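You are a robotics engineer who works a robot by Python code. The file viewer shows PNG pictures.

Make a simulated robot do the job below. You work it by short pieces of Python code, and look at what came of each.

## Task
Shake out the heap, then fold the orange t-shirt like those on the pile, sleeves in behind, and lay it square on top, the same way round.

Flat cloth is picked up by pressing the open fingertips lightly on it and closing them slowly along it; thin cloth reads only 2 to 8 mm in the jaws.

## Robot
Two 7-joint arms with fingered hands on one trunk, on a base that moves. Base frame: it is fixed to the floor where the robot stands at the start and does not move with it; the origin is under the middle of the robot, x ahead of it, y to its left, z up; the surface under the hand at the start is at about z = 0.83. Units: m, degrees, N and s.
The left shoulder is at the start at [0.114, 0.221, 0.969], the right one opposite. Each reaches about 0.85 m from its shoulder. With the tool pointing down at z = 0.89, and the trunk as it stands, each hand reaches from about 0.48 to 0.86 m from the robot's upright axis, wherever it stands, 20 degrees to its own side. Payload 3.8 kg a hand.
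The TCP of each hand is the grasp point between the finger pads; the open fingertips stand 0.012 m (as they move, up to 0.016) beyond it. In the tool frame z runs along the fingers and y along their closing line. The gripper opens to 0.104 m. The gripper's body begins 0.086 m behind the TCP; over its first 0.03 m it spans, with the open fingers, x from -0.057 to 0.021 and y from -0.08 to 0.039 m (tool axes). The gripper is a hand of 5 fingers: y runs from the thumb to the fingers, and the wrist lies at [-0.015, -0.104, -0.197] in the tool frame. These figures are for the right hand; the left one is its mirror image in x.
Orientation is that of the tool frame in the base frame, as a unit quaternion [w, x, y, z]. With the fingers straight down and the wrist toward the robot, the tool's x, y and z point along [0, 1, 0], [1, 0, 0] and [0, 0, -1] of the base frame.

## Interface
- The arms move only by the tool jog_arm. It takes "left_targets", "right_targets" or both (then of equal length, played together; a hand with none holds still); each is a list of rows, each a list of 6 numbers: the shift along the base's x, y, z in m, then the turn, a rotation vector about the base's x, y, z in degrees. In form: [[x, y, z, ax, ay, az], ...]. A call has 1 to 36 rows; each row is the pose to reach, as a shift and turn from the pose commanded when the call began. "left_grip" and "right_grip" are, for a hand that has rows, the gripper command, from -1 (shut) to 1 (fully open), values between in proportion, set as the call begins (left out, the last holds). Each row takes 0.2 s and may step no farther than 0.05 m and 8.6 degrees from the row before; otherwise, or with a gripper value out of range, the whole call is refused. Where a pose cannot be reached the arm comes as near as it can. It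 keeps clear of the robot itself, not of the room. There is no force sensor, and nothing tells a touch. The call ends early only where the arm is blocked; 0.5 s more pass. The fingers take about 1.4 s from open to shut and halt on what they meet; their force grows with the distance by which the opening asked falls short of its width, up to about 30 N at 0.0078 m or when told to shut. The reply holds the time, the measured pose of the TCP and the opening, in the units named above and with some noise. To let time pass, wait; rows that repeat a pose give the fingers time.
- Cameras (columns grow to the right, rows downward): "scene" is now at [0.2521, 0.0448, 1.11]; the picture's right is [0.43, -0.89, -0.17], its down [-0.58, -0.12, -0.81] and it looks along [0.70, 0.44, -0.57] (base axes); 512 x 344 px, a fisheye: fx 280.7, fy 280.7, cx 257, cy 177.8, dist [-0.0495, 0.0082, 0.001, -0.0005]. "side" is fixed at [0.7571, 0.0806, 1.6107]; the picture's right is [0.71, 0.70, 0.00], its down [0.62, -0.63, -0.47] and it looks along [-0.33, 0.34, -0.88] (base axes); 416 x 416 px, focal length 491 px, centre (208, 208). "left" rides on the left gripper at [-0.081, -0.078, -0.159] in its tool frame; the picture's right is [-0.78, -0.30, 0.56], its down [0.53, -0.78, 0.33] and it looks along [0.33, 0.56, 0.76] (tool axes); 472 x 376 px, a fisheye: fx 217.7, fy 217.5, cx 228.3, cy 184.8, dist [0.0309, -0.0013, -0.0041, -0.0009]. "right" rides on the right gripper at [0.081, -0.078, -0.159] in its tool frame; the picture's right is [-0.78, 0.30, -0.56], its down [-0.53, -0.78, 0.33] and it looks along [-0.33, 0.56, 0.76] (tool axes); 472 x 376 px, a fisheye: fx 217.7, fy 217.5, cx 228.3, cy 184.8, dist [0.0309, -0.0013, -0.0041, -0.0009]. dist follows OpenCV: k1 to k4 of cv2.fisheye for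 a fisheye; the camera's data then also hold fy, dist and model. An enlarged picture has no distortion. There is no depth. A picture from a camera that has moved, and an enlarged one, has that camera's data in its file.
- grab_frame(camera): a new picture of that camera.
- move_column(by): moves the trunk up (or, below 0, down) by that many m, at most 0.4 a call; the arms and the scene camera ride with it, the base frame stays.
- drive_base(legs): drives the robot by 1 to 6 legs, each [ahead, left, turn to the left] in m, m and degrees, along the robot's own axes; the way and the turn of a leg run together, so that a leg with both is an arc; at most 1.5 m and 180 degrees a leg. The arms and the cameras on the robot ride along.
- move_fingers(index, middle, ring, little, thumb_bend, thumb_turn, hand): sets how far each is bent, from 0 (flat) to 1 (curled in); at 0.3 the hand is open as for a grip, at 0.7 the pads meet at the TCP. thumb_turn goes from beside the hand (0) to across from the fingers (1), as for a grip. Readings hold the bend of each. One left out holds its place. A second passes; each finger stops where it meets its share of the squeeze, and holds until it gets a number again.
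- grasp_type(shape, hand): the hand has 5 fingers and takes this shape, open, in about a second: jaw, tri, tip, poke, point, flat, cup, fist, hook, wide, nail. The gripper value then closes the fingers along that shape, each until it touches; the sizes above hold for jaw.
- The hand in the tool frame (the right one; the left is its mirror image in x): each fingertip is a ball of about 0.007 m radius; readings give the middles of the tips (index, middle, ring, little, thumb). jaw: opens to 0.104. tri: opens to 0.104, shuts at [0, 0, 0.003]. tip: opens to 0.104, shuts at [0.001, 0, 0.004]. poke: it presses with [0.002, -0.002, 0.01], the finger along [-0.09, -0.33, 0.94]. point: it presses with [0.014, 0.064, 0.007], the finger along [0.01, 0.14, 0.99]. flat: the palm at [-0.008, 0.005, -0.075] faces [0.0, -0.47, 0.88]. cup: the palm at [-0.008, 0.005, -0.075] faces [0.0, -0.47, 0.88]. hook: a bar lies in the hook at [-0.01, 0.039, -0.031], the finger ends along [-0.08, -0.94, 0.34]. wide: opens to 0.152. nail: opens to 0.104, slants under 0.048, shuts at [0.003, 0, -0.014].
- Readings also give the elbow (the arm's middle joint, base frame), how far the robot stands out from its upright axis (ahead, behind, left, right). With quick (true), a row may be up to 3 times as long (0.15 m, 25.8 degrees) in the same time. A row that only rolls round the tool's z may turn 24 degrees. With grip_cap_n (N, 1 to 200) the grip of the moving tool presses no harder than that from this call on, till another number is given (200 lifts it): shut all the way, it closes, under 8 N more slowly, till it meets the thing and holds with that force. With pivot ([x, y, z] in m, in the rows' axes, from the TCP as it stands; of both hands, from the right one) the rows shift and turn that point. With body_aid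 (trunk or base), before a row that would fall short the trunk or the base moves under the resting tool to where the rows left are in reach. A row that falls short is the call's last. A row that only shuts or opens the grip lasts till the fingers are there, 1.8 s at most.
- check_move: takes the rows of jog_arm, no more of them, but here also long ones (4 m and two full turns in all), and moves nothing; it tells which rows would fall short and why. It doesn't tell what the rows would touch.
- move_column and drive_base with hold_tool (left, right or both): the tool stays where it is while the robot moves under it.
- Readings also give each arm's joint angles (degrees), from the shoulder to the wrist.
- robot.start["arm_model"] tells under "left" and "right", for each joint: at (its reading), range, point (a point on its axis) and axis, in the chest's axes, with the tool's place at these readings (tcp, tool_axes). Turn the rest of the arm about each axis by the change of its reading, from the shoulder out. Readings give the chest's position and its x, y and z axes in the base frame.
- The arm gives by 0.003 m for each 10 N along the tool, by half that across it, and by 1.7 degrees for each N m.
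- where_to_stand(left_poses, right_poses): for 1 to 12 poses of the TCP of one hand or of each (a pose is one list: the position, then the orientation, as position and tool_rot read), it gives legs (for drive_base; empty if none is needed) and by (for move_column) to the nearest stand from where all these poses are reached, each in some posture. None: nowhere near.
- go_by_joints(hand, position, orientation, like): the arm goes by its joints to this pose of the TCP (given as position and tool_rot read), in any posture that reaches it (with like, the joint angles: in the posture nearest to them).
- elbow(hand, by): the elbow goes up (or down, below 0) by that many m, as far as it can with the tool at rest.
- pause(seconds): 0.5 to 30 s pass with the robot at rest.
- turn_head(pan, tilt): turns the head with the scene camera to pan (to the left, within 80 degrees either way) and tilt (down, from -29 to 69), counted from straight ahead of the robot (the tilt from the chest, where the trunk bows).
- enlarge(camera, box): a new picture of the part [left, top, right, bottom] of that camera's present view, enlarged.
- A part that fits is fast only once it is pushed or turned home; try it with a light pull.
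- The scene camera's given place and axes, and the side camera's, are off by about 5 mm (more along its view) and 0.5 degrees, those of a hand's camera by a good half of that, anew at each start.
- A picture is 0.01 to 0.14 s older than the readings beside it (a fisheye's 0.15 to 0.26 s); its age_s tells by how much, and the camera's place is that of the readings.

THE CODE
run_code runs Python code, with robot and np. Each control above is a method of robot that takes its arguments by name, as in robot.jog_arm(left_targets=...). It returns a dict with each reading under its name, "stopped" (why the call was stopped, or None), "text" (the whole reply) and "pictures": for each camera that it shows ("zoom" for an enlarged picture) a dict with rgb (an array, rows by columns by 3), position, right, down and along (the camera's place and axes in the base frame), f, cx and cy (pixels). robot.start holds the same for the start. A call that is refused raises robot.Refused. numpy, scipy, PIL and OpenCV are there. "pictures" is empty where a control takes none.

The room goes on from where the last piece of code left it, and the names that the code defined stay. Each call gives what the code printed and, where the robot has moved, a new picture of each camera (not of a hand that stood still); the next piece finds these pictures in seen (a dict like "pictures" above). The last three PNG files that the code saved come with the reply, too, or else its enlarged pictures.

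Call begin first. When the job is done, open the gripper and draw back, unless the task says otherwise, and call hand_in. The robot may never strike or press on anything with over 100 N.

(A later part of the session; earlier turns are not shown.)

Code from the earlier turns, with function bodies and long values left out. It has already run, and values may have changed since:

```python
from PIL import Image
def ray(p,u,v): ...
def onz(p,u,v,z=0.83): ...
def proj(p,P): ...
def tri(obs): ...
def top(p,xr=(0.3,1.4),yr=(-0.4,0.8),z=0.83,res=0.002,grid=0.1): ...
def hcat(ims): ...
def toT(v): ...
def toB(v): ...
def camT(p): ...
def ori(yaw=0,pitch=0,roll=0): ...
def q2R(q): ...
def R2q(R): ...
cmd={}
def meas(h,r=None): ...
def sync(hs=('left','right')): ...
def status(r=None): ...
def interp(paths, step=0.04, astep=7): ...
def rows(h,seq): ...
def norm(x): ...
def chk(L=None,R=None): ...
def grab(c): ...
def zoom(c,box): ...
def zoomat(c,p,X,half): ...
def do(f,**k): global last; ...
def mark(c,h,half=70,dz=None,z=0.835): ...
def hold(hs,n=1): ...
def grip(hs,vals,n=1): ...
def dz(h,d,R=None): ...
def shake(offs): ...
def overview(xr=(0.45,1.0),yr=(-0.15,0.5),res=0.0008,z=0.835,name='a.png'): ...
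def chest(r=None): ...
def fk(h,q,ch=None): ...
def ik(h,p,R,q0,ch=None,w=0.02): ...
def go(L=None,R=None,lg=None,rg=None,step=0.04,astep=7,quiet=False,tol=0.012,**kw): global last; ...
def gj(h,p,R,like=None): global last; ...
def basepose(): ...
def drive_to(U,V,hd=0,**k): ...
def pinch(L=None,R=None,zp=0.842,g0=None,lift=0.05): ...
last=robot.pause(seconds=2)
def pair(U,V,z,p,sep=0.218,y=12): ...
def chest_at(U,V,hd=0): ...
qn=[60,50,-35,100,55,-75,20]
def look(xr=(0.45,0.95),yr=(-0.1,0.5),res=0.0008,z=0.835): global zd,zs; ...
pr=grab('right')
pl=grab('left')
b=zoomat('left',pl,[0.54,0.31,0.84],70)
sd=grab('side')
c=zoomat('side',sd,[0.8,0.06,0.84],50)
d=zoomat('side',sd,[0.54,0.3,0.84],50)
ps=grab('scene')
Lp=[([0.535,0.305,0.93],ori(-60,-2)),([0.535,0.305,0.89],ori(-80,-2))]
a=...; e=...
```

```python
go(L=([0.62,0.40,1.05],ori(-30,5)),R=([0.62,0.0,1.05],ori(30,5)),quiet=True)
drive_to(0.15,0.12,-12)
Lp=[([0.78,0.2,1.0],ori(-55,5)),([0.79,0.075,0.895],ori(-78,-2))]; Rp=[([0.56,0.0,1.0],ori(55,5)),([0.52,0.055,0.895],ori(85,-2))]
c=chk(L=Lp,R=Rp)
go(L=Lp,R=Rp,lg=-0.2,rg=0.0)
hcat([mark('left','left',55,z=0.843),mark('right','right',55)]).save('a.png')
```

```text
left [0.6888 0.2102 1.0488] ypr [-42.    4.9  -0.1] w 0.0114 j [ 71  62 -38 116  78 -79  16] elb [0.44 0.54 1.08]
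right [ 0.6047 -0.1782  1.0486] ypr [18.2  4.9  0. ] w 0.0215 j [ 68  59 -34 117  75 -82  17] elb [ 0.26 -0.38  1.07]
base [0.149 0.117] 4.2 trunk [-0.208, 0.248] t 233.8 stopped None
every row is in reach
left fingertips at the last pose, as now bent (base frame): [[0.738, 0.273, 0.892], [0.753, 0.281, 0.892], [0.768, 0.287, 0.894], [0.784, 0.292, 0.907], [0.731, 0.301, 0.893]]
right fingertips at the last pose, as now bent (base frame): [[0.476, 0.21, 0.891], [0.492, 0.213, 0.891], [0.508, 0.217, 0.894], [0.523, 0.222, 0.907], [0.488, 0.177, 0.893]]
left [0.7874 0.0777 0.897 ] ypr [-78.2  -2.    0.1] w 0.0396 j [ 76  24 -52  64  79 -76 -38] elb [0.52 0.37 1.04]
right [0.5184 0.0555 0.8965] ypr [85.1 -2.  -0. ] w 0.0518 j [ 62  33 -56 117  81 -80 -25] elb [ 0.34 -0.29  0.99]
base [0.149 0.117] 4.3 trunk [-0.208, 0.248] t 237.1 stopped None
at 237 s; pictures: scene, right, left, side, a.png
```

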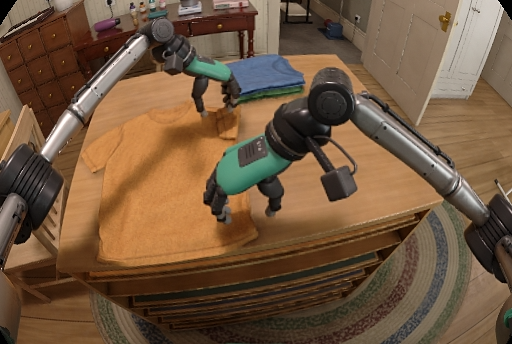

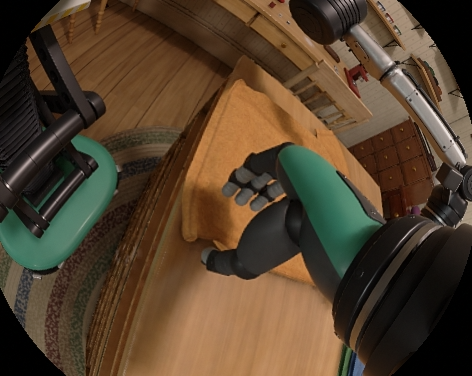

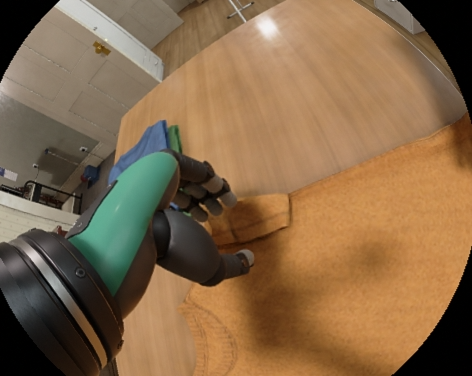

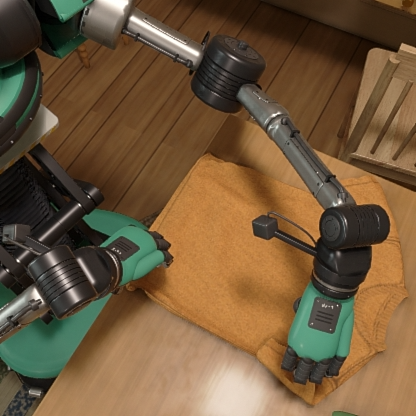

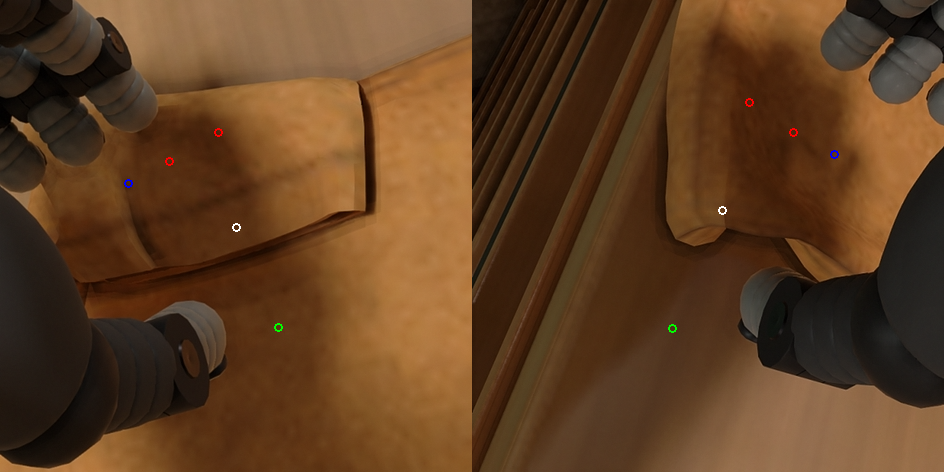

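```python
go(L=([0.794,0.071,0.872],ori(-80,-2)),R=([0.518,0.060,0.868],ori(85,-2)),lg=-0.3,rg=-0.05,quiet=True)
go(L=([0.794,0.071,0.848],ori(-80,-2)),R=([0.518,0.060,0.842],ori(85,-2)),step=0.005)
grip(['left','right'],[-0.4,-0.6,-0.8,-1,-1])
print(last['left_bend'],last['right_bend'])
go(L=dz('left',[0,0.01,0.04]),R=dz('right',[0,0.003,0.02]),step=0.008)
def handviews(half=80):
    ims=[]
    for h in('left','right'):
        p=grab(h); ims.append(Image.fromarray(zoomat(h,p,cmd[h][0]-[0,0,0.015],half)['rgb']))
    hcat(ims).save('a.png')
handviews()
```

```text
left [0.7917 0.0731 0.8497] ypr [-80.2  -1.9   0.1] w 0.0361 j [ 74  22 -54  58  80 -72 -45] elb [0.52 0.35 1.02]
right [0.518  0.0605 0.8452] ypr [84.8 -1.6 -0.4] w 0.0496 j [ 57  34 -60 115  76 -75 -29] elb [ 0.32 -0.29  0.97]
base [0.149 0.117] 4.3 trunk [-0.208, 0.248] t 239.7 stopped None
{'left': 0.003, 'right': 0.0011}
[0.69, 0.71, 0.71, 0.71, 0.76, 1.0] [0.7, 0.71, 0.71, 0.71, 0.69, 1.0]
left [0.7934 0.084  0.8896] ypr [-80.2  -1.9   0.1] w 0.0004 j [ 76  24 -52  61  81 -76 -42] elb [0.52 0.37 1.04]
right [0.5174 0.0627 0.8623] ypr [85.  -1.9 -0.2] w 0.0004 j [ 59  33 -60 116  78 -77 -27] elb [ 0.33 -0.29  0.97]
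base [0.149 0.117] 4.3 trunk [-0.208, 0.248] t 246.6 stopped None
at 247 s; pictures: scene, right, left, side, a.png
```

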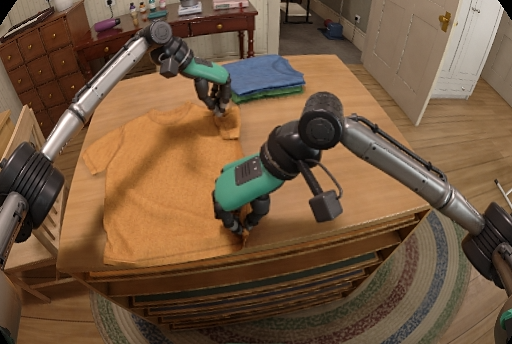

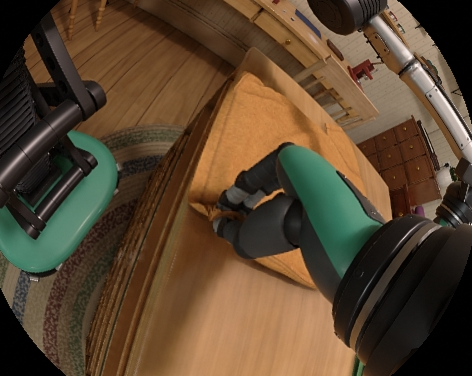

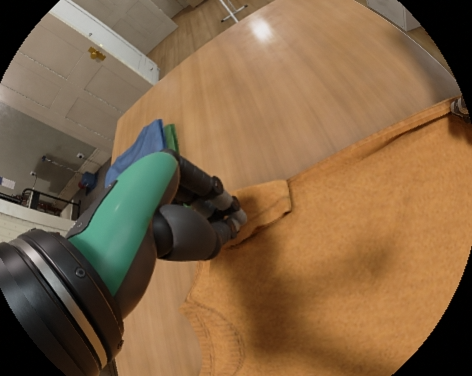

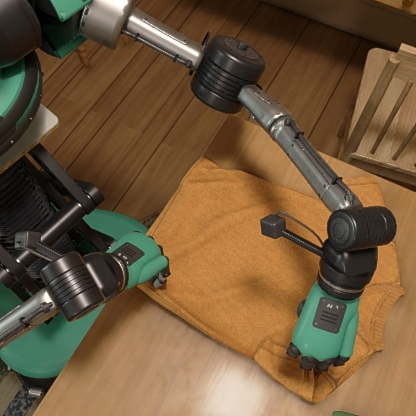

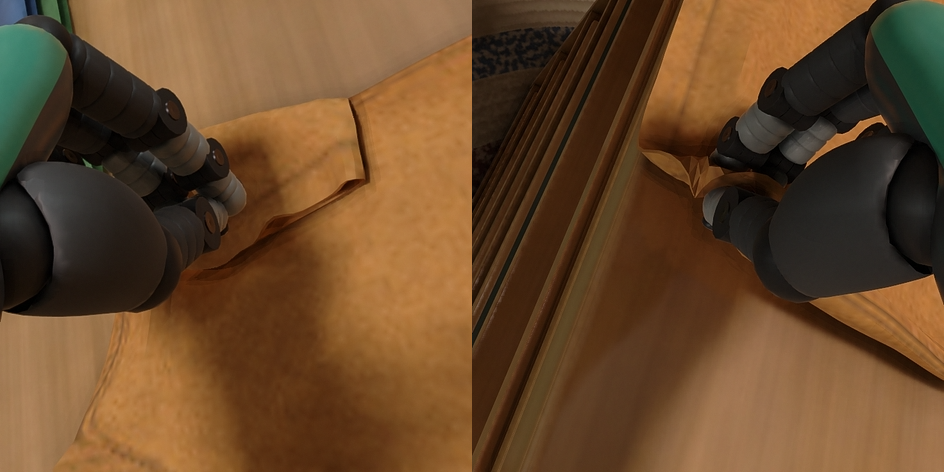

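```python
go(L=[([0.792,0.068,0.885],ori(-82,0))]*3,lg=-0.2,quiet=True)
a=mark('left','left',50,z=0.840)
go(L=([0.792,0.068,0.8445],ori(-82,0)),step=0.005)
b=mark('left','left',50,z=0.838)
hcat([a,b]).save('a.png')
```

```text
left [0.7896 0.0693 0.8459] ypr [-81.9   0.1  -0.1] w 0.0415 j [ 72  21 -52  58  81 -71 -48] elb [0.52 0.35 1.02]
right [0.5174 0.0627 0.8626] ypr [85.  -2.1 -0.3] w 0.0 j [ 59  33 -60 116  78 -77 -27] elb [ 0.33 -0.29  0.97]
base [0.149 0.117] 4.3 trunk [-0.208, 0.248] t 249.9 stopped None
at 250 s; pictures: scene, left, side, a.png
```

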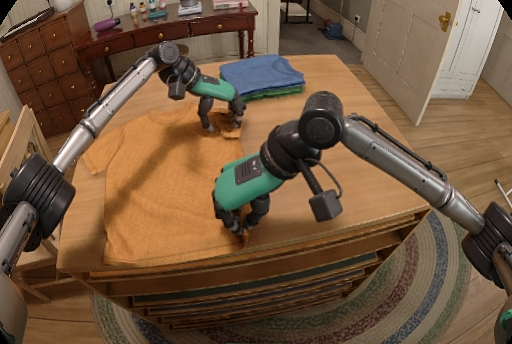

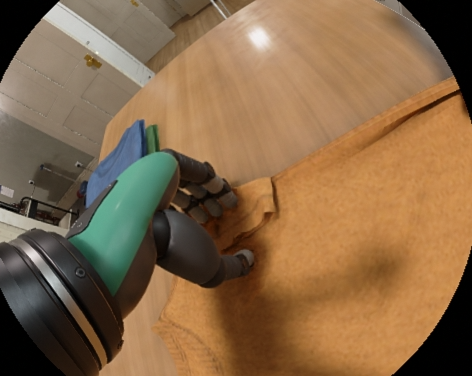

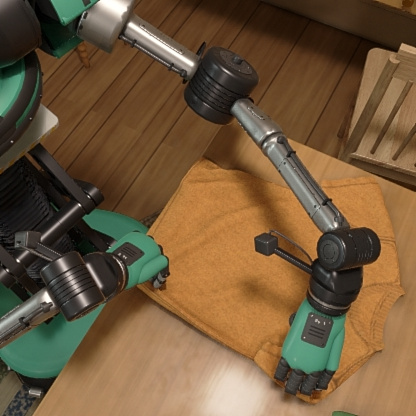

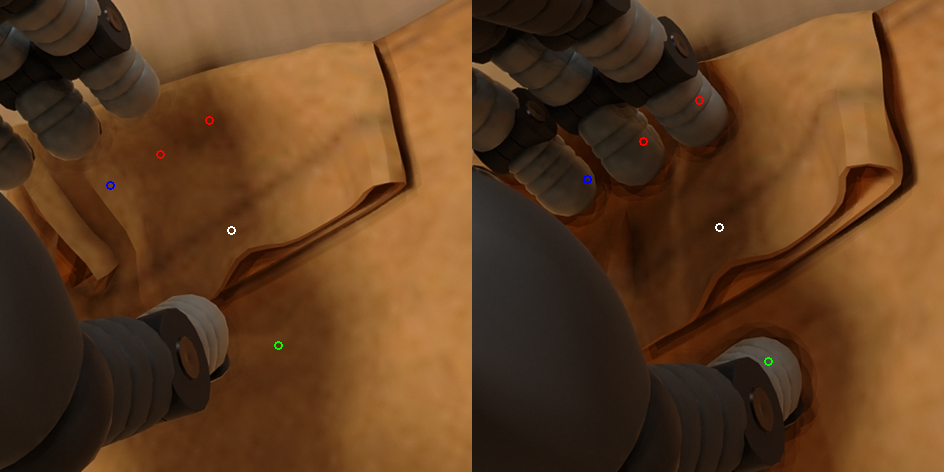

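```python
grip(['left'],[-0.4,-0.6,-0.8,-1,-1])
print(last['left_bend'])
go(L=dz('left',[0,0.01,0.04]),step=0.008)
handviews()
```

```text
{'left': 0.0017}
[0.68, 0.7, 0.71, 0.71, 0.7, 1.0]
left [0.7897 0.081  0.8843] ypr [-81.8  -0.1   0. ] w 0.0017 j [ 75  23 -50  61  81 -75 -45] elb [0.51 0.36 1.03]
right [0.5174 0.0627 0.8626] ypr [85.  -2.1 -0.3] w 0.0 j [ 59  33 -60 116  78 -77 -27] elb [ 0.33 -0.29  0.97]
base [0.149 0.117] 4.3 trunk [-0.208, 0.248] t 255.2 stopped None
at 255 s; pictures: scene, left, side, a.png
```

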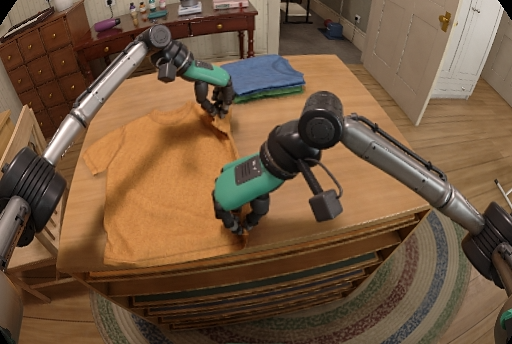

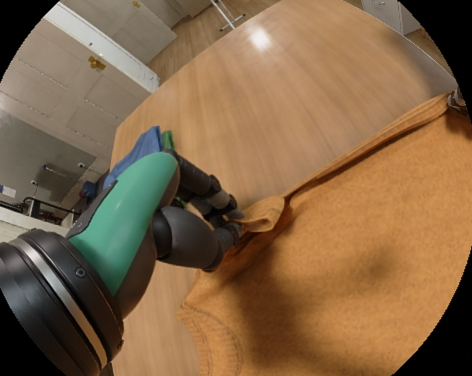

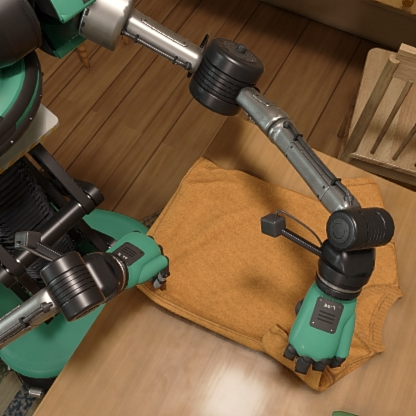

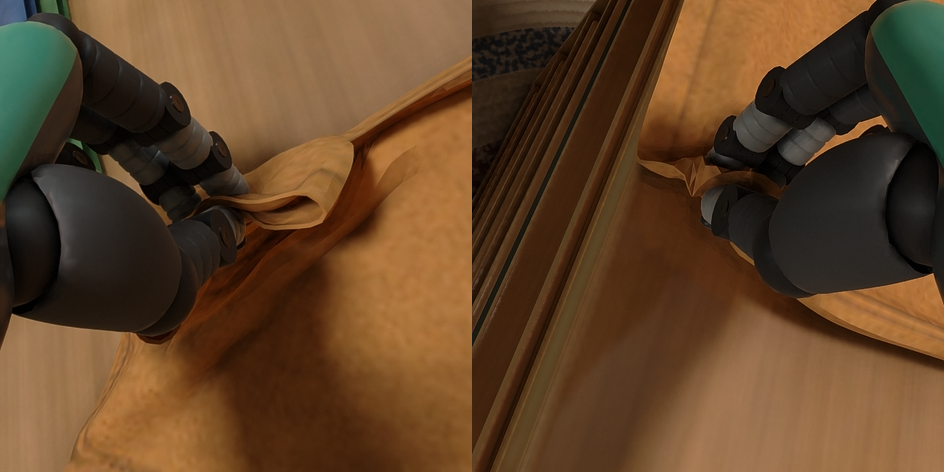

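```python
Lp=[([0.778,0.105,0.93],ori(-82,5)),([0.768,0.165,0.92],ori(-82,15)),([0.765,0.205,0.88],ori(-82,25))]
Rp=[([0.518,0.085,0.885],ori(85,-5)),([0.518,0.118,0.882],ori(85,-15)),([0.518,0.138,0.866],ori(85,-25))]
c=chk(L=Lp,R=Rp)
go(L=Lp,R=Rp,step=0.01,astep=3)
look()
ims=[]
for h in('left','right'):
    p=grab(h); ims.append(top(p,(0.45,0.95),(0.0,0.4),0.838,0.0008,0.05))
hcat(ims).save('c.png')
```

```text
every row is in reach
left fingertips at the last pose, as now bent (base frame): [[0.677, 0.394, 0.881], [0.692, 0.403, 0.881], [0.705, 0.415, 0.881], [0.717, 0.424, 0.893], [0.677, 0.407, 0.879]]
right fingertips at the last pose, as now bent (base frame): [[0.452, 0.277, 0.86], [0.469, 0.28, 0.861], [0.487, 0.28, 0.866], [0.501, 0.289, 0.876], [0.459, 0.269, 0.867]]
left [0.7631 0.2078 0.8808] ypr [-81.8  25.1  -0. ] w 0.0014 j [ 50  46 -30  76 109 -69 -67] elb [0.44 0.48 0.98]
right [0.5179 0.1398 0.8675] ypr [ 85.1 -24.7  -0.1] w 0.0 j [ 74   7 -74 100  69 -94 -11] elb [ 0.41 -0.18  1.01]
base [0.149 0.117] 4.3 trunk [-0.208, 0.248] t 259.6 stopped None
at 260 s; pictures: scene, right, left, side, a.png, b.png, c.png
```

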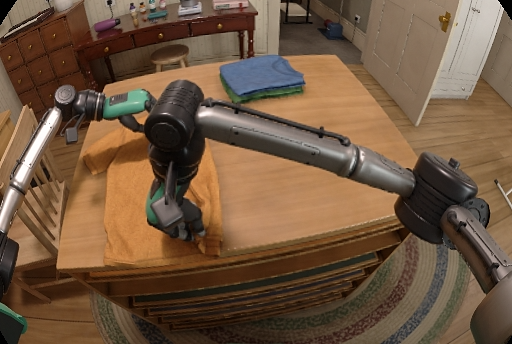

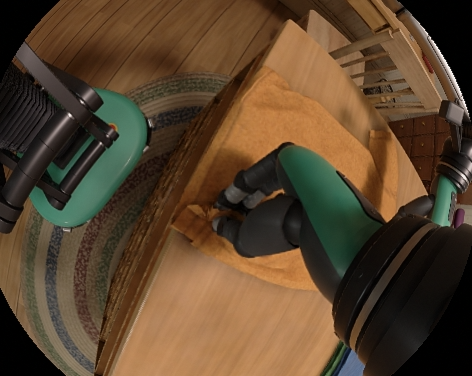

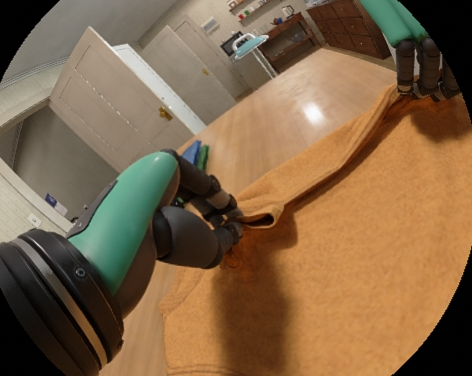

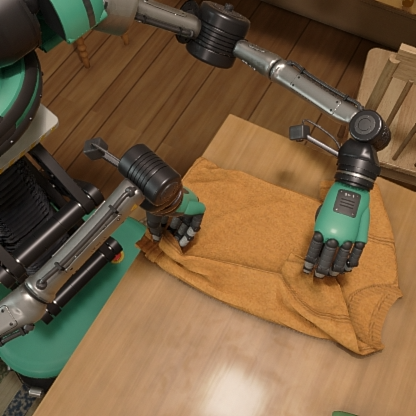

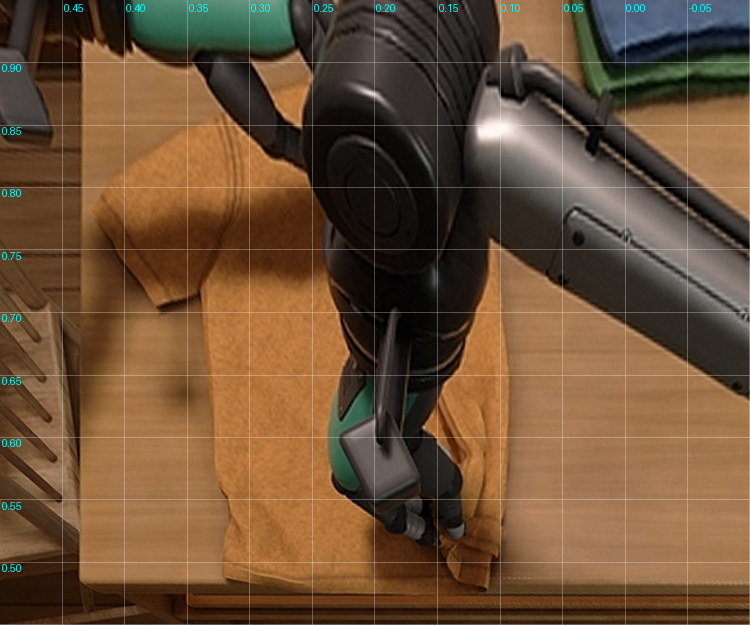

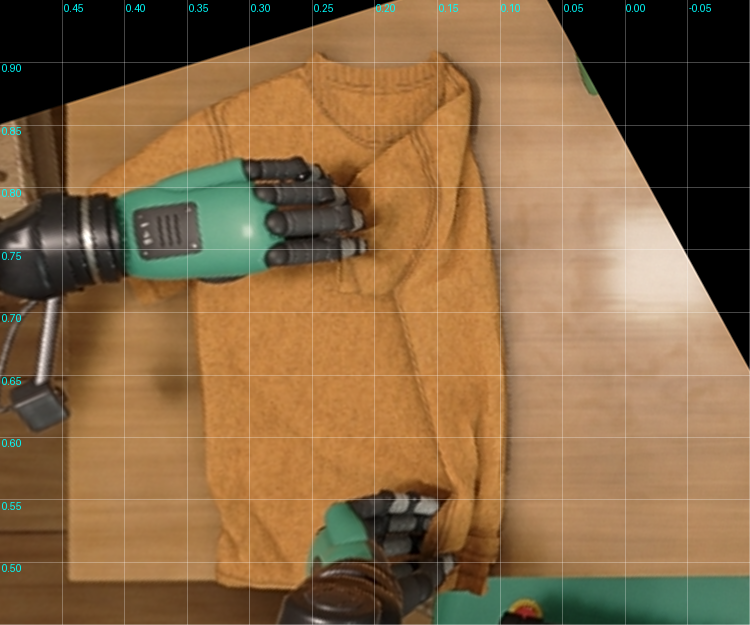

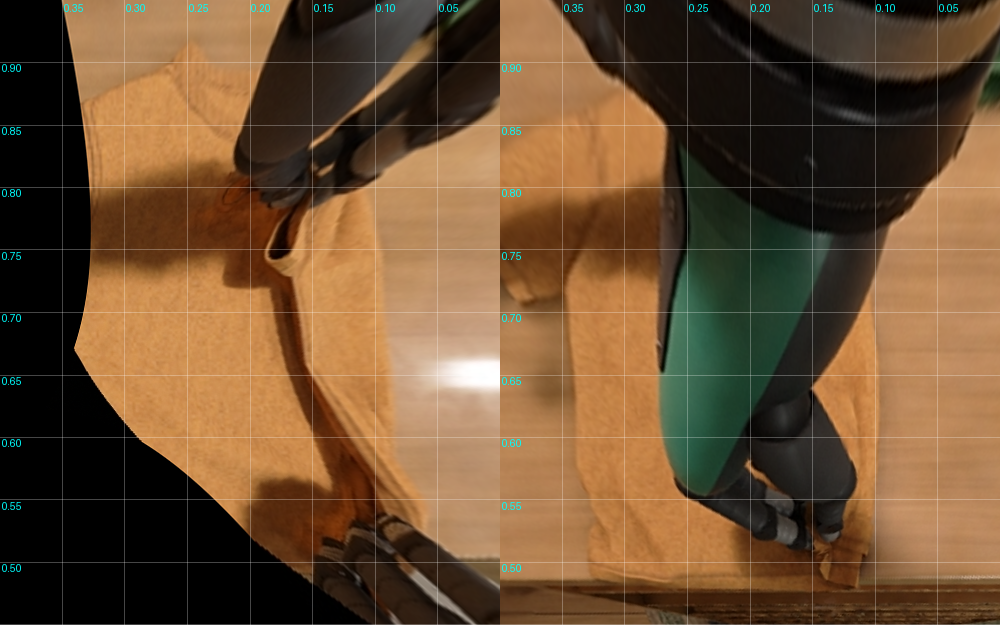

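```python
go(L=([0.767,0.208,0.856],ori(-82,25)),R=([0.518,0.143,0.856],ori(85,-25)),step=0.006,quiet=True)
grip(['left','right'],[-0.75,-0.5],2)
go(L=[dz('left',[0,0.012,0.006]),dz('left',[0,0.03,0.04])],R=[dz('right',[0,0.012,0.006]),dz('right',[0,0.025,0.04])],step=0.008,quiet=True)
go(L=[([0.75,0.3,1.0],ori(-60,15)),([0.68,0.42,1.08],ori(-35,10))],R=[([0.53,0.1,0.98],ori(65,-5)),([0.60,-0.18,1.05],ori(25,10))])
look()
```

```text
{'left': 0.0246, 'right': 0.0254}
left [0.6788 0.4223 1.0802] ypr [-34.9  10.2   0.1] w 0.0246 j [ 49 112 -30 111 124 -49 -19] elb [0.26 0.6  1.22]
right [ 0.5976 -0.1781  1.0495] ypr [25.1  9.9 -0.1] w 0.0254 j [ 58  60 -24 119  78 -78   8] elb [ 0.24 -0.38  1.05]
base [0.149 0.117] 4.3 trunk [-0.208, 0.248] t 269.2 stopped None
at 269 s; pictures: scene, right, left, side, a.png, b.png
```

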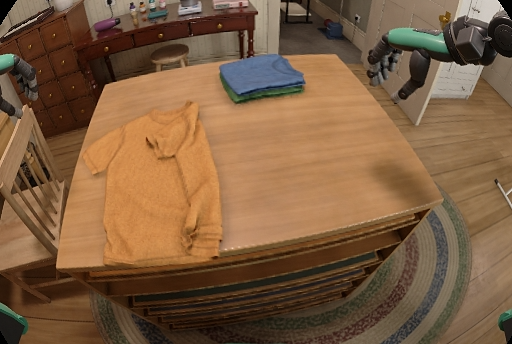

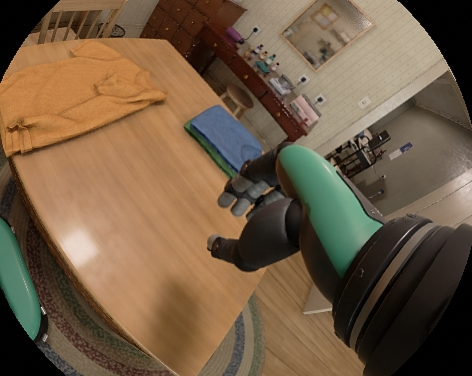

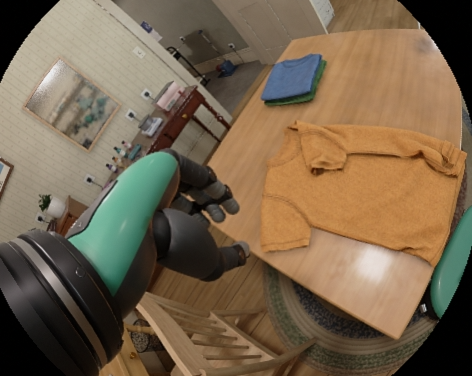

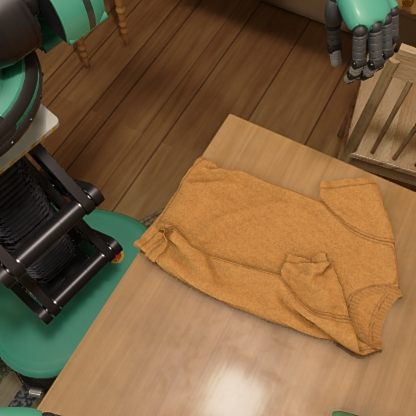

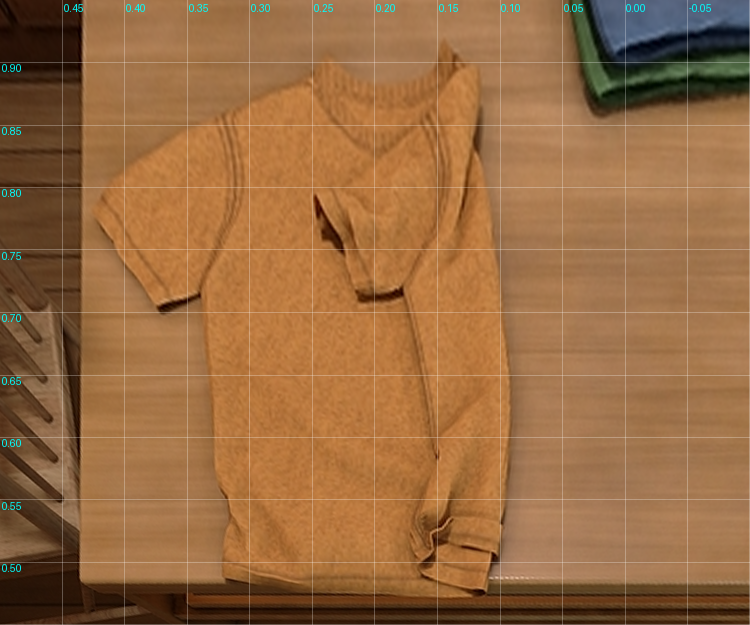

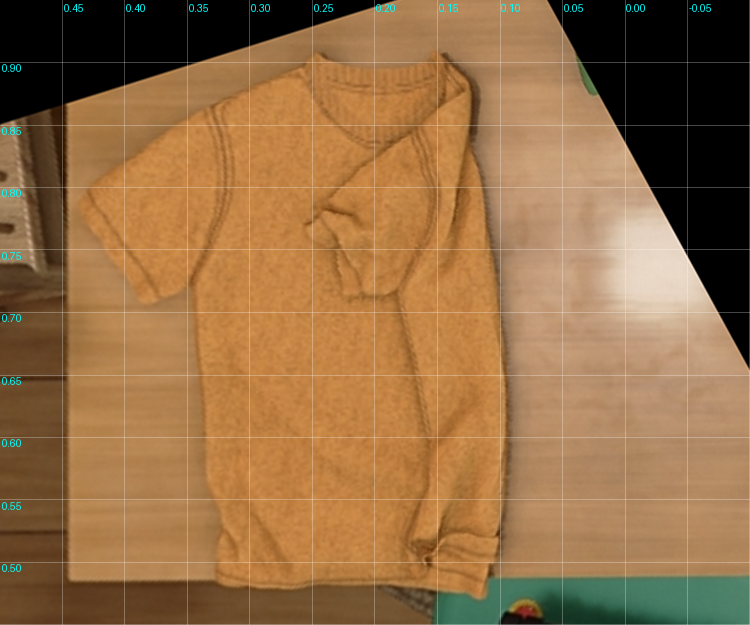

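```python
gj('left',[0.68,0.36,1.08],ori(-30,10),[70,50,-35,110,65,-80,20])
go(R=([0.62,-0.10,1.05],ori(10,10)),quiet=True)
drive_to(0.15,0.18,0)
go(R=([0.88,0.06,0.94],ori(25,0)),L=([0.60,0.26,0.93],ori(-20,-5)))
pr=grab('right'); a=zoomat('right',pr,[0.83,0.15,0.84],65)
pl=grab('left'); b=zoomat('left',pl,[0.52,0.14,0.84],60)
hcat([Image.fromarray(x['rgb']) for x in(a,b)]).save('a.png')
hcat([top(a,(0.72,0.92),(0.08,0.28),0.84,0.0004,0.02),top(b,(0.45,0.65),(0.05,0.25),0.84,0.0004,0.02)]).save('c.png')
```

```text
left [0.6812 0.3595 1.0807] ypr [-30.1   9.9   0. ] w 0.0246 j [ 62  97 -32 118  98 -60   8] elb [0.3  0.61 1.16]
right [ 0.5976 -0.1781  1.0496] ypr [25.1  9.9 -0.1] w 0.0254 j [ 58  60 -24 119  78 -78   8] elb [ 0.23 -0.38  1.04]
base [0.149 0.117] 4.3 trunk [-0.208, 0.248] t 270.4 stopped None
left [0.6184 0.5197 1.0798] ypr [-19.    9.7   0.1] w 0.0246 j [ 62  97 -32 118  98 -60   8] elb [0.2  0.69 1.16]
right [0.647  0.0605 1.0484] ypr [21.4  9.9  0. ] w 0.0254 j [ 69  45 -38 124  55 -89  36] elb [ 0.4  -0.24  1.04]
base [0.139 0.177] 15.4 trunk [-0.208, 0.249] t 274.0 stopped None
left [0.6013 0.2599 0.9299] ypr [-19.9  -4.8  -0.1] w 0.0246 j [ 66  44 -54 125  52 -90  46] elb [0.4  0.58 1.02]
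right [0.8784 0.0632 0.9421] ypr [25.1  0.3 -0. ] w 0.0254 j [ 85  13 -48  44  54 -67  -5] elb [ 0.48 -0.09  1.08]
base [0.139 0.177] 15.4 trunk [-0.208, 0.249] t 276.8 stopped None
at 277 s; pictures: scene, right, left, side, a.png, c.png
```

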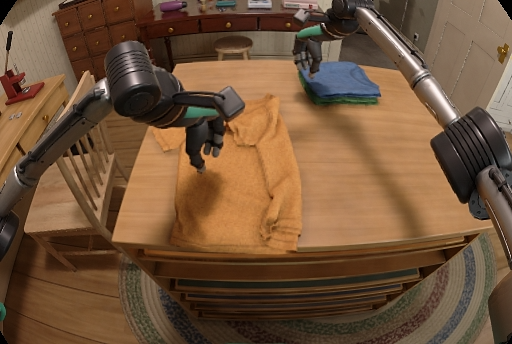

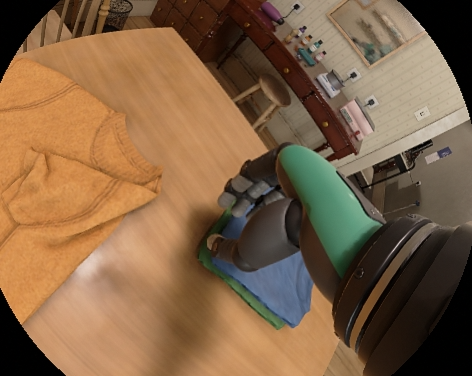

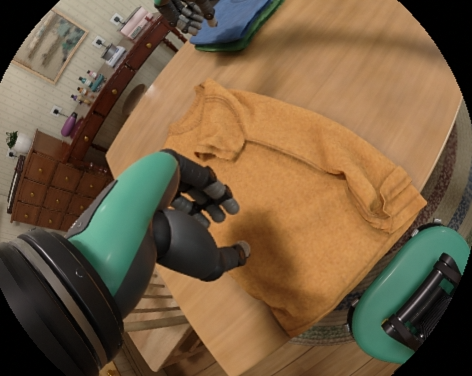

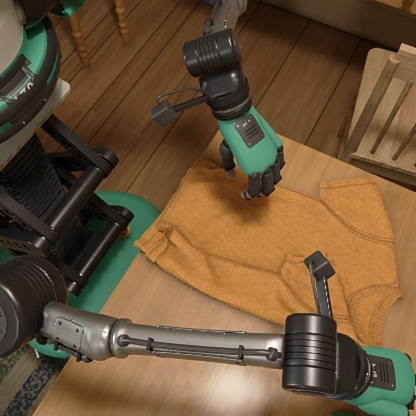

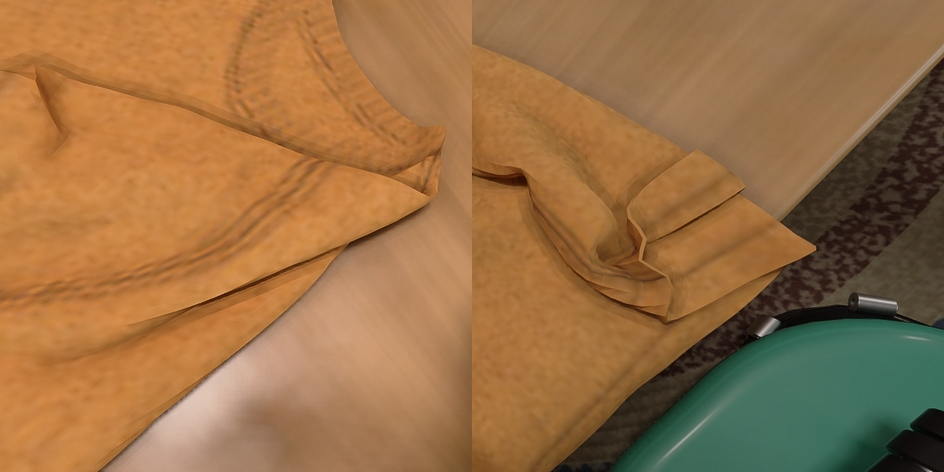

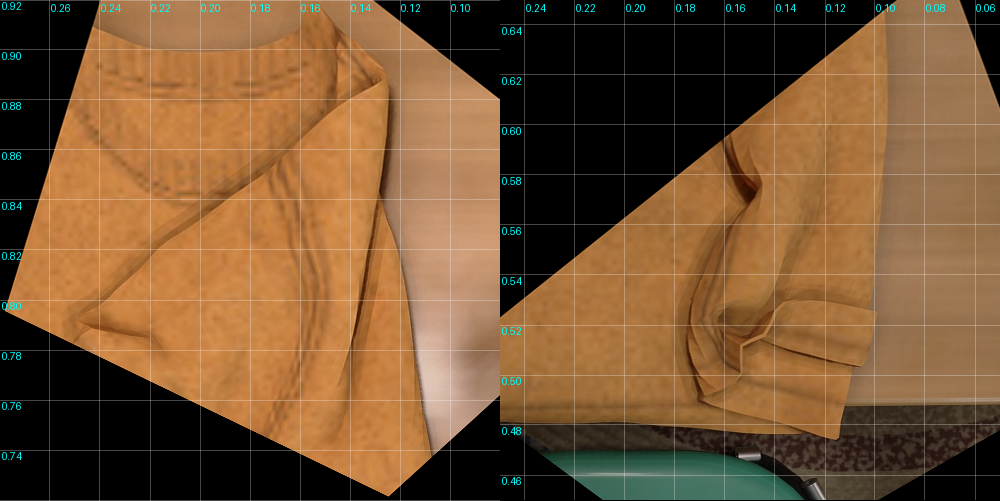

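```python
go(R=([0.8,0.08,1.0],ori(25,0)),L=([0.68,0.34,1.0],ori(-25,0)),lg=-0.75,rg=-0.75,quiet=True)
drive_to(0.18,0.2,0)
go(L=([0.835,0.30,0.872],ori(-30,-2)),R=([0.838,0.150,0.872],ori(30,-2)))
a=mark('right','right',50,z=0.84)
go(L=([0.835,0.30,0.844],ori(-30,-2)),R=([0.838,0.150,0.847],ori(30,-2)),step=0.005)
go(L=dz('left',[0.036,0.0,0]),R=dz('right',[0.036,-0.016,0]),step=0.005)
go(L=[dz('left',[0,0,0.06]),([0.70,0.50,1.05],ori(-20,5))],R=[dz('right',[0,0,0.07]),([0.70,-0.12,1.05],ori(20,5))],quiet=True)
look(xr=(0.47,0.99)); a.save('c.png')
```

```text
left [0.7181 0.3668 1.0013] ypr [-24.5   0.1  -0.1] w 0.013 j [ 71  51 -44 112  65 -84  24] elb [0.42 0.63 1.05]
right [0.8385 0.1076 1.002 ] ypr [25.3  0.1  0. ] w 0.0113 j [ 81  24 -48  76  54 -81  12] elb [ 0.51 -0.12  1.06]
base [0.181 0.203] 15.8 trunk [-0.207, 0.249] t 280.5 stopped None
left [0.8339 0.2997 0.8698] ypr [-30.2  -2.2   0.2] w 0.013 j [ 71  27 -54  76  55 -68   7] elb [0.48 0.53 1.01]
right [0.8381 0.1495 0.8692] ypr [30.1 -2.1 -0.1] w 0.0113 j [ 71  19 -52  72  49 -70   9] elb [ 0.49 -0.09  1.01]
base [0.181 0.203] 15.8 trunk [-0.207, 0.249] t 282.4 stopped None
left [0.8345 0.3011 0.8445] ypr [-30.1  -2.1   0.3] w 0.0131 j [ 69  27 -55  74  54 -65   6] elb [0.48 0.53 1.  ]
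right [0.8388 0.1495 0.8478] ypr [30.  -2.  -0.2] w 0.0113 j [ 69  19 -53  70  48 -67   8] elb [ 0.49 -0.09  1.  ]
base [0.181 0.203] 15.8 trunk [-0.207, 0.249] t 284.0 stopped None
left [0.8724 0.3001 0.8442] ypr [-30.1  -2.1   0.1] w 0.0143 j [ 73  20 -54  60  56 -63  -1] elb [0.5  0.5  1.02]
right [0.8734 0.1336 0.8474] ypr [30.  -2.  -0.2] w 0.0084 j [ 73  15 -51  57  51 -64   0] elb [ 0.5  -0.07  1.01]
base [0.181 0.203] 15.8 trunk [-0.207, 0.249] t 286.8 stopped None
at 290 s; pictures: scene, right, left, side, a.png, b.png, c.png
```

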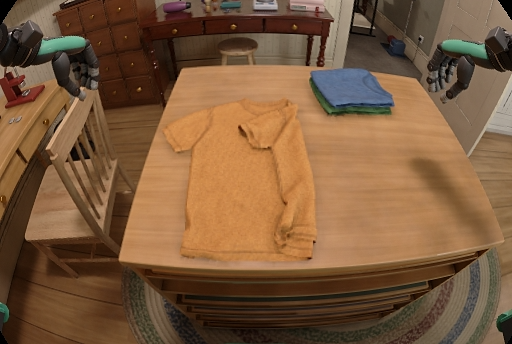

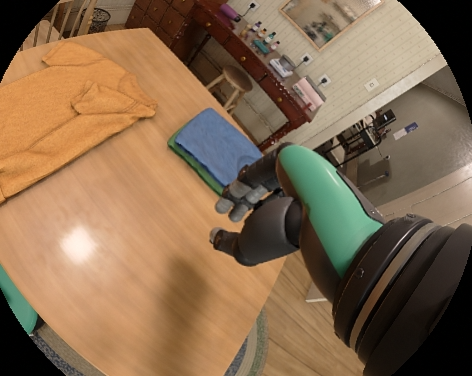

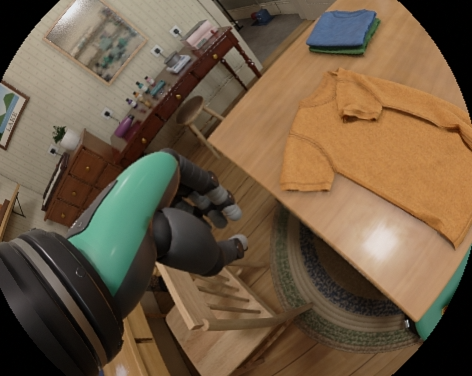

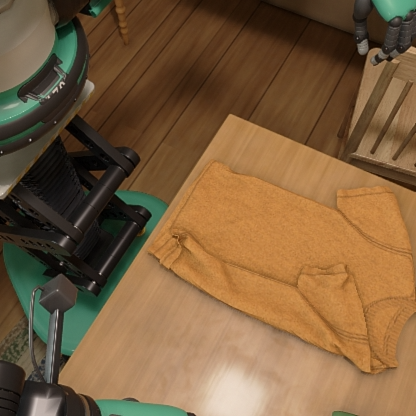

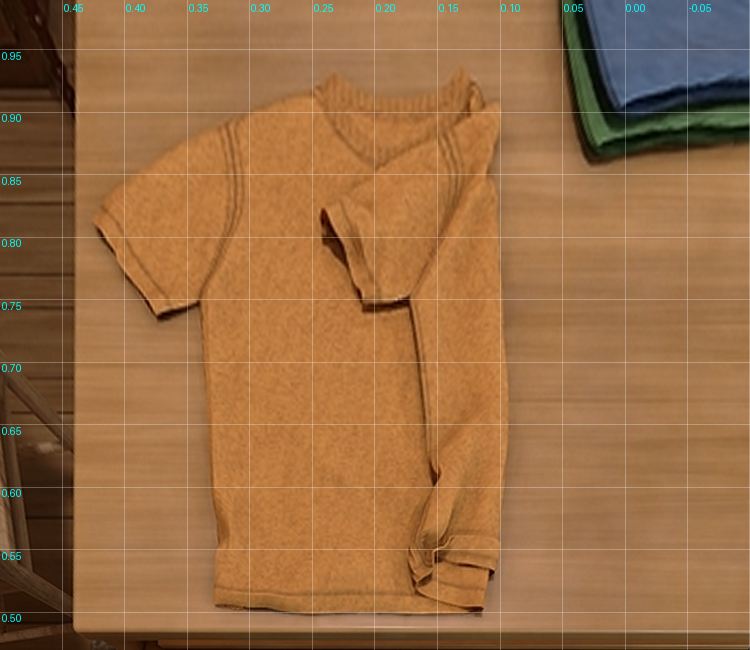

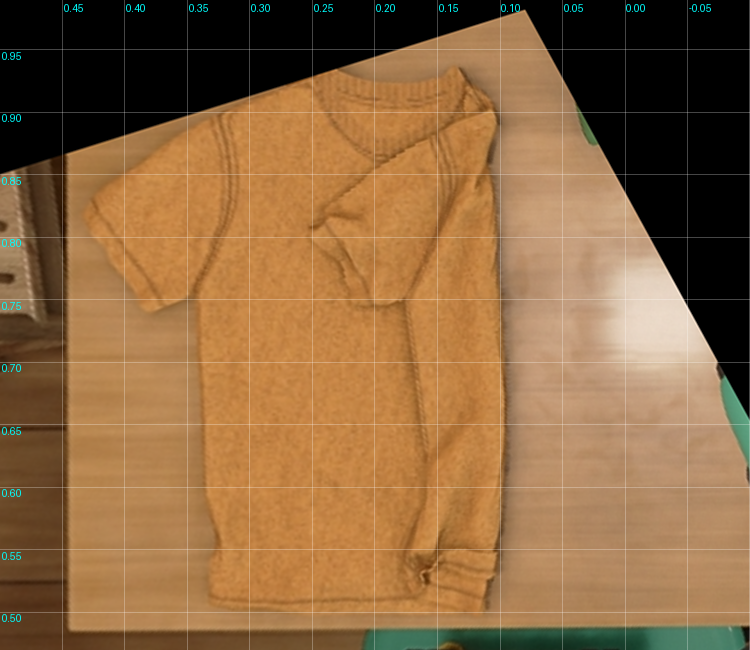

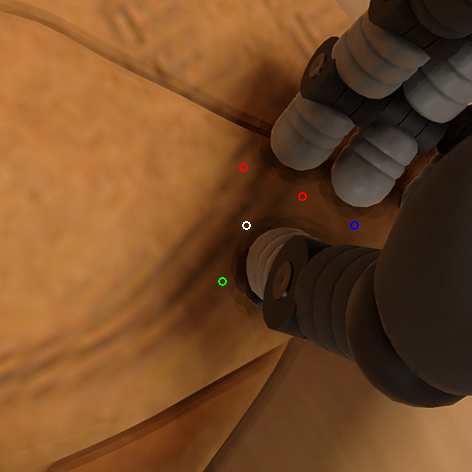

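```python
go(L=([0.72,0.36,1.05],ori(-30,5)),R=([0.62,0.0,1.05],ori(10,5)),quiet=True)
drive_to(0.07,0.16,0)
Rb=ori(0,-20,0)
def tcp_for(h,R,i,target):
    return np.array(target)-R.apply(np.array(last[h+'_fingertips'][i]))
go(R=[cmd['right']]*3,L=[cmd['left']]*3,rg=0.0,lg=-0.75,quiet=True)
s=tcp_for('right',Rb,1,[0.585,0.132,0.847]); e=tcp_for('right',Rb,1,[0.495,0.132,0.8455]); print(s,e)
Lp=[([0.70,0.135,0.9],ori(-55,0)),([0.70,0.135,0.865],ori(-55,-2))]; Rp=[(s+[0,0,0.07],Rb),(s+[0,0,0.02],Rb)]
c=chk(L=Lp+Lp[-1:],R=Rp+[(e,Rb)])
if 'every row' in c['text']:
    go(L=Lp,R=Rp)
    go(L=([0.70,0.135,0.845],ori(-55,-2)),R=(s,Rb),step=0.005)
    p=grab('right'); a=zoomat('right',p,[0.545,0.135,0.84],60)
    go(R=(e,Rb),step=0.008)
    go(R=dz('right',[0,0,0.05]),quiet=True)
    p=grab('right'); b=zoomat('right',p,[0.535,0.135,0.84],60)
    hcat([Image.fromarray(x['rgb']) for x in(a,b)]).save('a.png')
```

```text
left [0.6056 0.3202 1.0508] ypr [-29.9   5.    0.2] w 0.0143 j [ 75  51 -41 111  70 -83  18] elb [0.31 0.59 1.06]
right [ 0.5066 -0.0428  1.0502] ypr [10.   5.3 -0.2] w 0.0124 j [ 64  66 -29 136  67 -92  46] elb [ 0.25 -0.32  1.07]
base [0.067 0.159] 15.7 trunk [-0.208, 0.249] t 293.9 stopped None
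[0.55517029 0.1432     0.86211384] [0.46517029 0.1432     0.86061384]
every row is in reach
left fingertips at the last pose, as now bent (base frame): [[0.645, 0.306, 0.86], [0.656, 0.319, 0.86], [0.667, 0.332, 0.864], [0.679, 0.342, 0.876], [0.628, 0.328, 0.862]]
right fingertips at the last pose, as now bent (base frame): [[0.437, 0.278, 0.845], [0.441, 0.262, 0.845], [0.448, 0.247, 0.849], [0.457, 0.234, 0.86], [0.378, 0.256, 0.869]]
left [0.7013 0.1354 0.8637] ypr [-55.5  -2.   -0.3] w 0.0143 j [ 75  12 -58  63  66 -67 -16] elb [0.4  0.42 1.02]
right [0.5583 0.144  0.882 ] ypr [  0.3 -20.1   0.1] w 0.0508 j [ 75  24 -66 100  54 -99  64] elb [ 0.38 -0.16  1.03]
base [0.068 0.159] 15.7 trunk [-0.208, 0.249] t 298.3 stopped None
left [0.7004 0.1355 0.8456] ypr [-55.4  -2.   -0.3] w 0.0144 j [ 74  12 -58  61  65 -65 -17] elb [0.39 0.41 1.01]
right [0.5562 0.1442 0.8625] ypr [  0.2 -20.1   0. ] w 0.0508 j [ 74  24 -68  99  52 -97  64] elb [ 0.38 -0.16  1.02]
base [0.068 0.159] 15.7 trunk [-0.208, 0.249] t 299.6 stopped None
left [0.7004 0.1357 0.8458] ypr [-55.4  -1.8  -0.4] w 0.0144 j [ 73  12 -58  61  65 -65 -17] elb [0.39 0.41 1.01]
right [0.466  0.1434 0.8607] ypr [  0.2 -19.9   0.1] w 0.0516 j [  69   30  -69  119   51 -103   77] elb [ 0.36 -0.18  1.  ]
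base [0.068 0.159] 15.7 trunk [-0.208, 0.249] t 302.3 stopped None
at 303 s; pictures: scene, right, left, side, a.png
```

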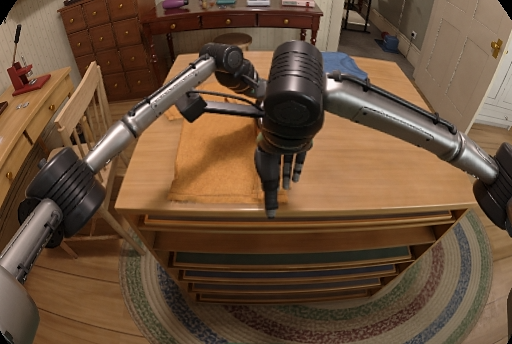

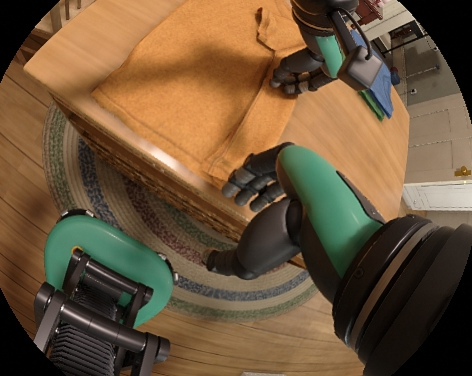

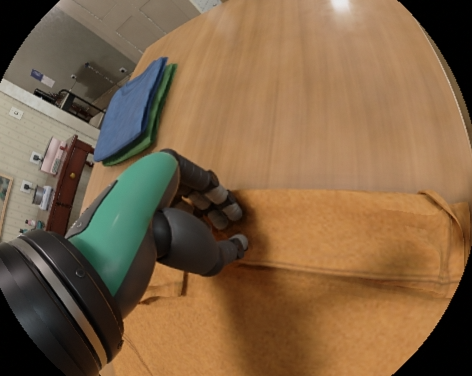

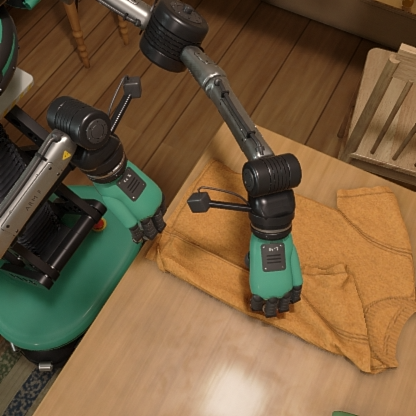

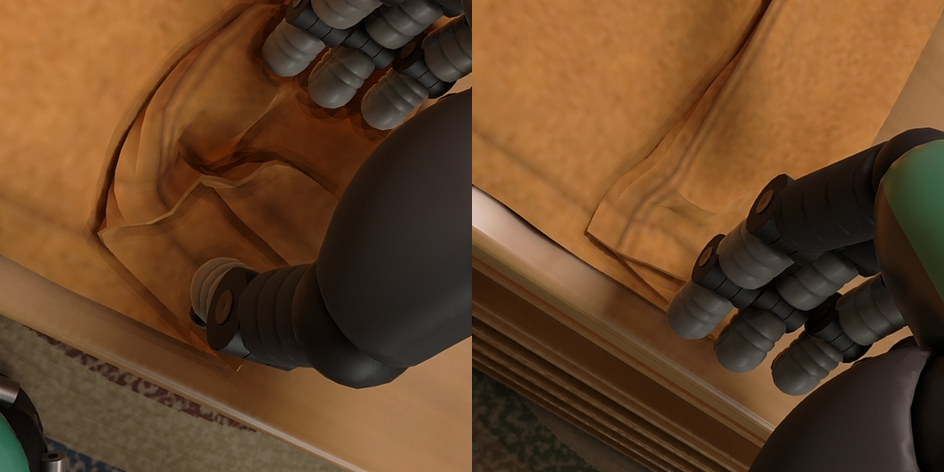

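```python
go(L=[dz('left',[0,0,0.05]),([0.70,0.2,1.0],ori(-45,5)),([0.62,0.45,1.05],ori(-25,5))],R=[dz('right',[0.02,0,0.02]),([0.52,0.0,1.0],ori(5,0)),([0.58,-0.15,1.05],ori(15,5))])
drive_to(0.14,0.25,0)
look(xr=(0.47,0.99))
sd=grab('side'); c=zoomat('side',sd,[0.53,0.14,0.84],40); d=zoomat('side',sd,[0.54,0.3,0.84],40);e=zoomat('side',sd,[0.86,0.14,0.84],50)
hcat([Image.fromarray(x['rgb']) for x in(c,d,e)]).save('c.png')
```

```text
left [0.6225 0.4493 1.0506] ypr [-25.1   5.1  -0.1] w 0.015 j [ 69  64 -34 103  79 -78   5] elb [0.26 0.64 1.08]
right [ 0.5818 -0.1488  1.0491] ypr [14.8  4.9  0. ] w 0.0512 j [ 79  80 -49 114  82 -71  19] elb [ 0.2  -0.34  1.12]
base [0.068 0.159] 15.7 trunk [-0.208, 0.249] t 306.7 stopped None
left [0.6971 0.5376 1.049 ] ypr [-25.1   5.1  -0.3] w 0.015 j [ 69  64 -34 103  79 -78   5] elb [0.33 0.72 1.08]
right [ 0.6546 -0.0612  1.0497] ypr [14.7  4.8  0.1] w 0.0512 j [ 79  80 -49 114  82 -71  20] elb [ 0.27 -0.26  1.12]
base [0.141 0.248] 15.4 trunk [-0.209, 0.248] t 308.3 stopped None
at 308 s; pictures: scene, right, left, side, a.png, b.png, c.png
```

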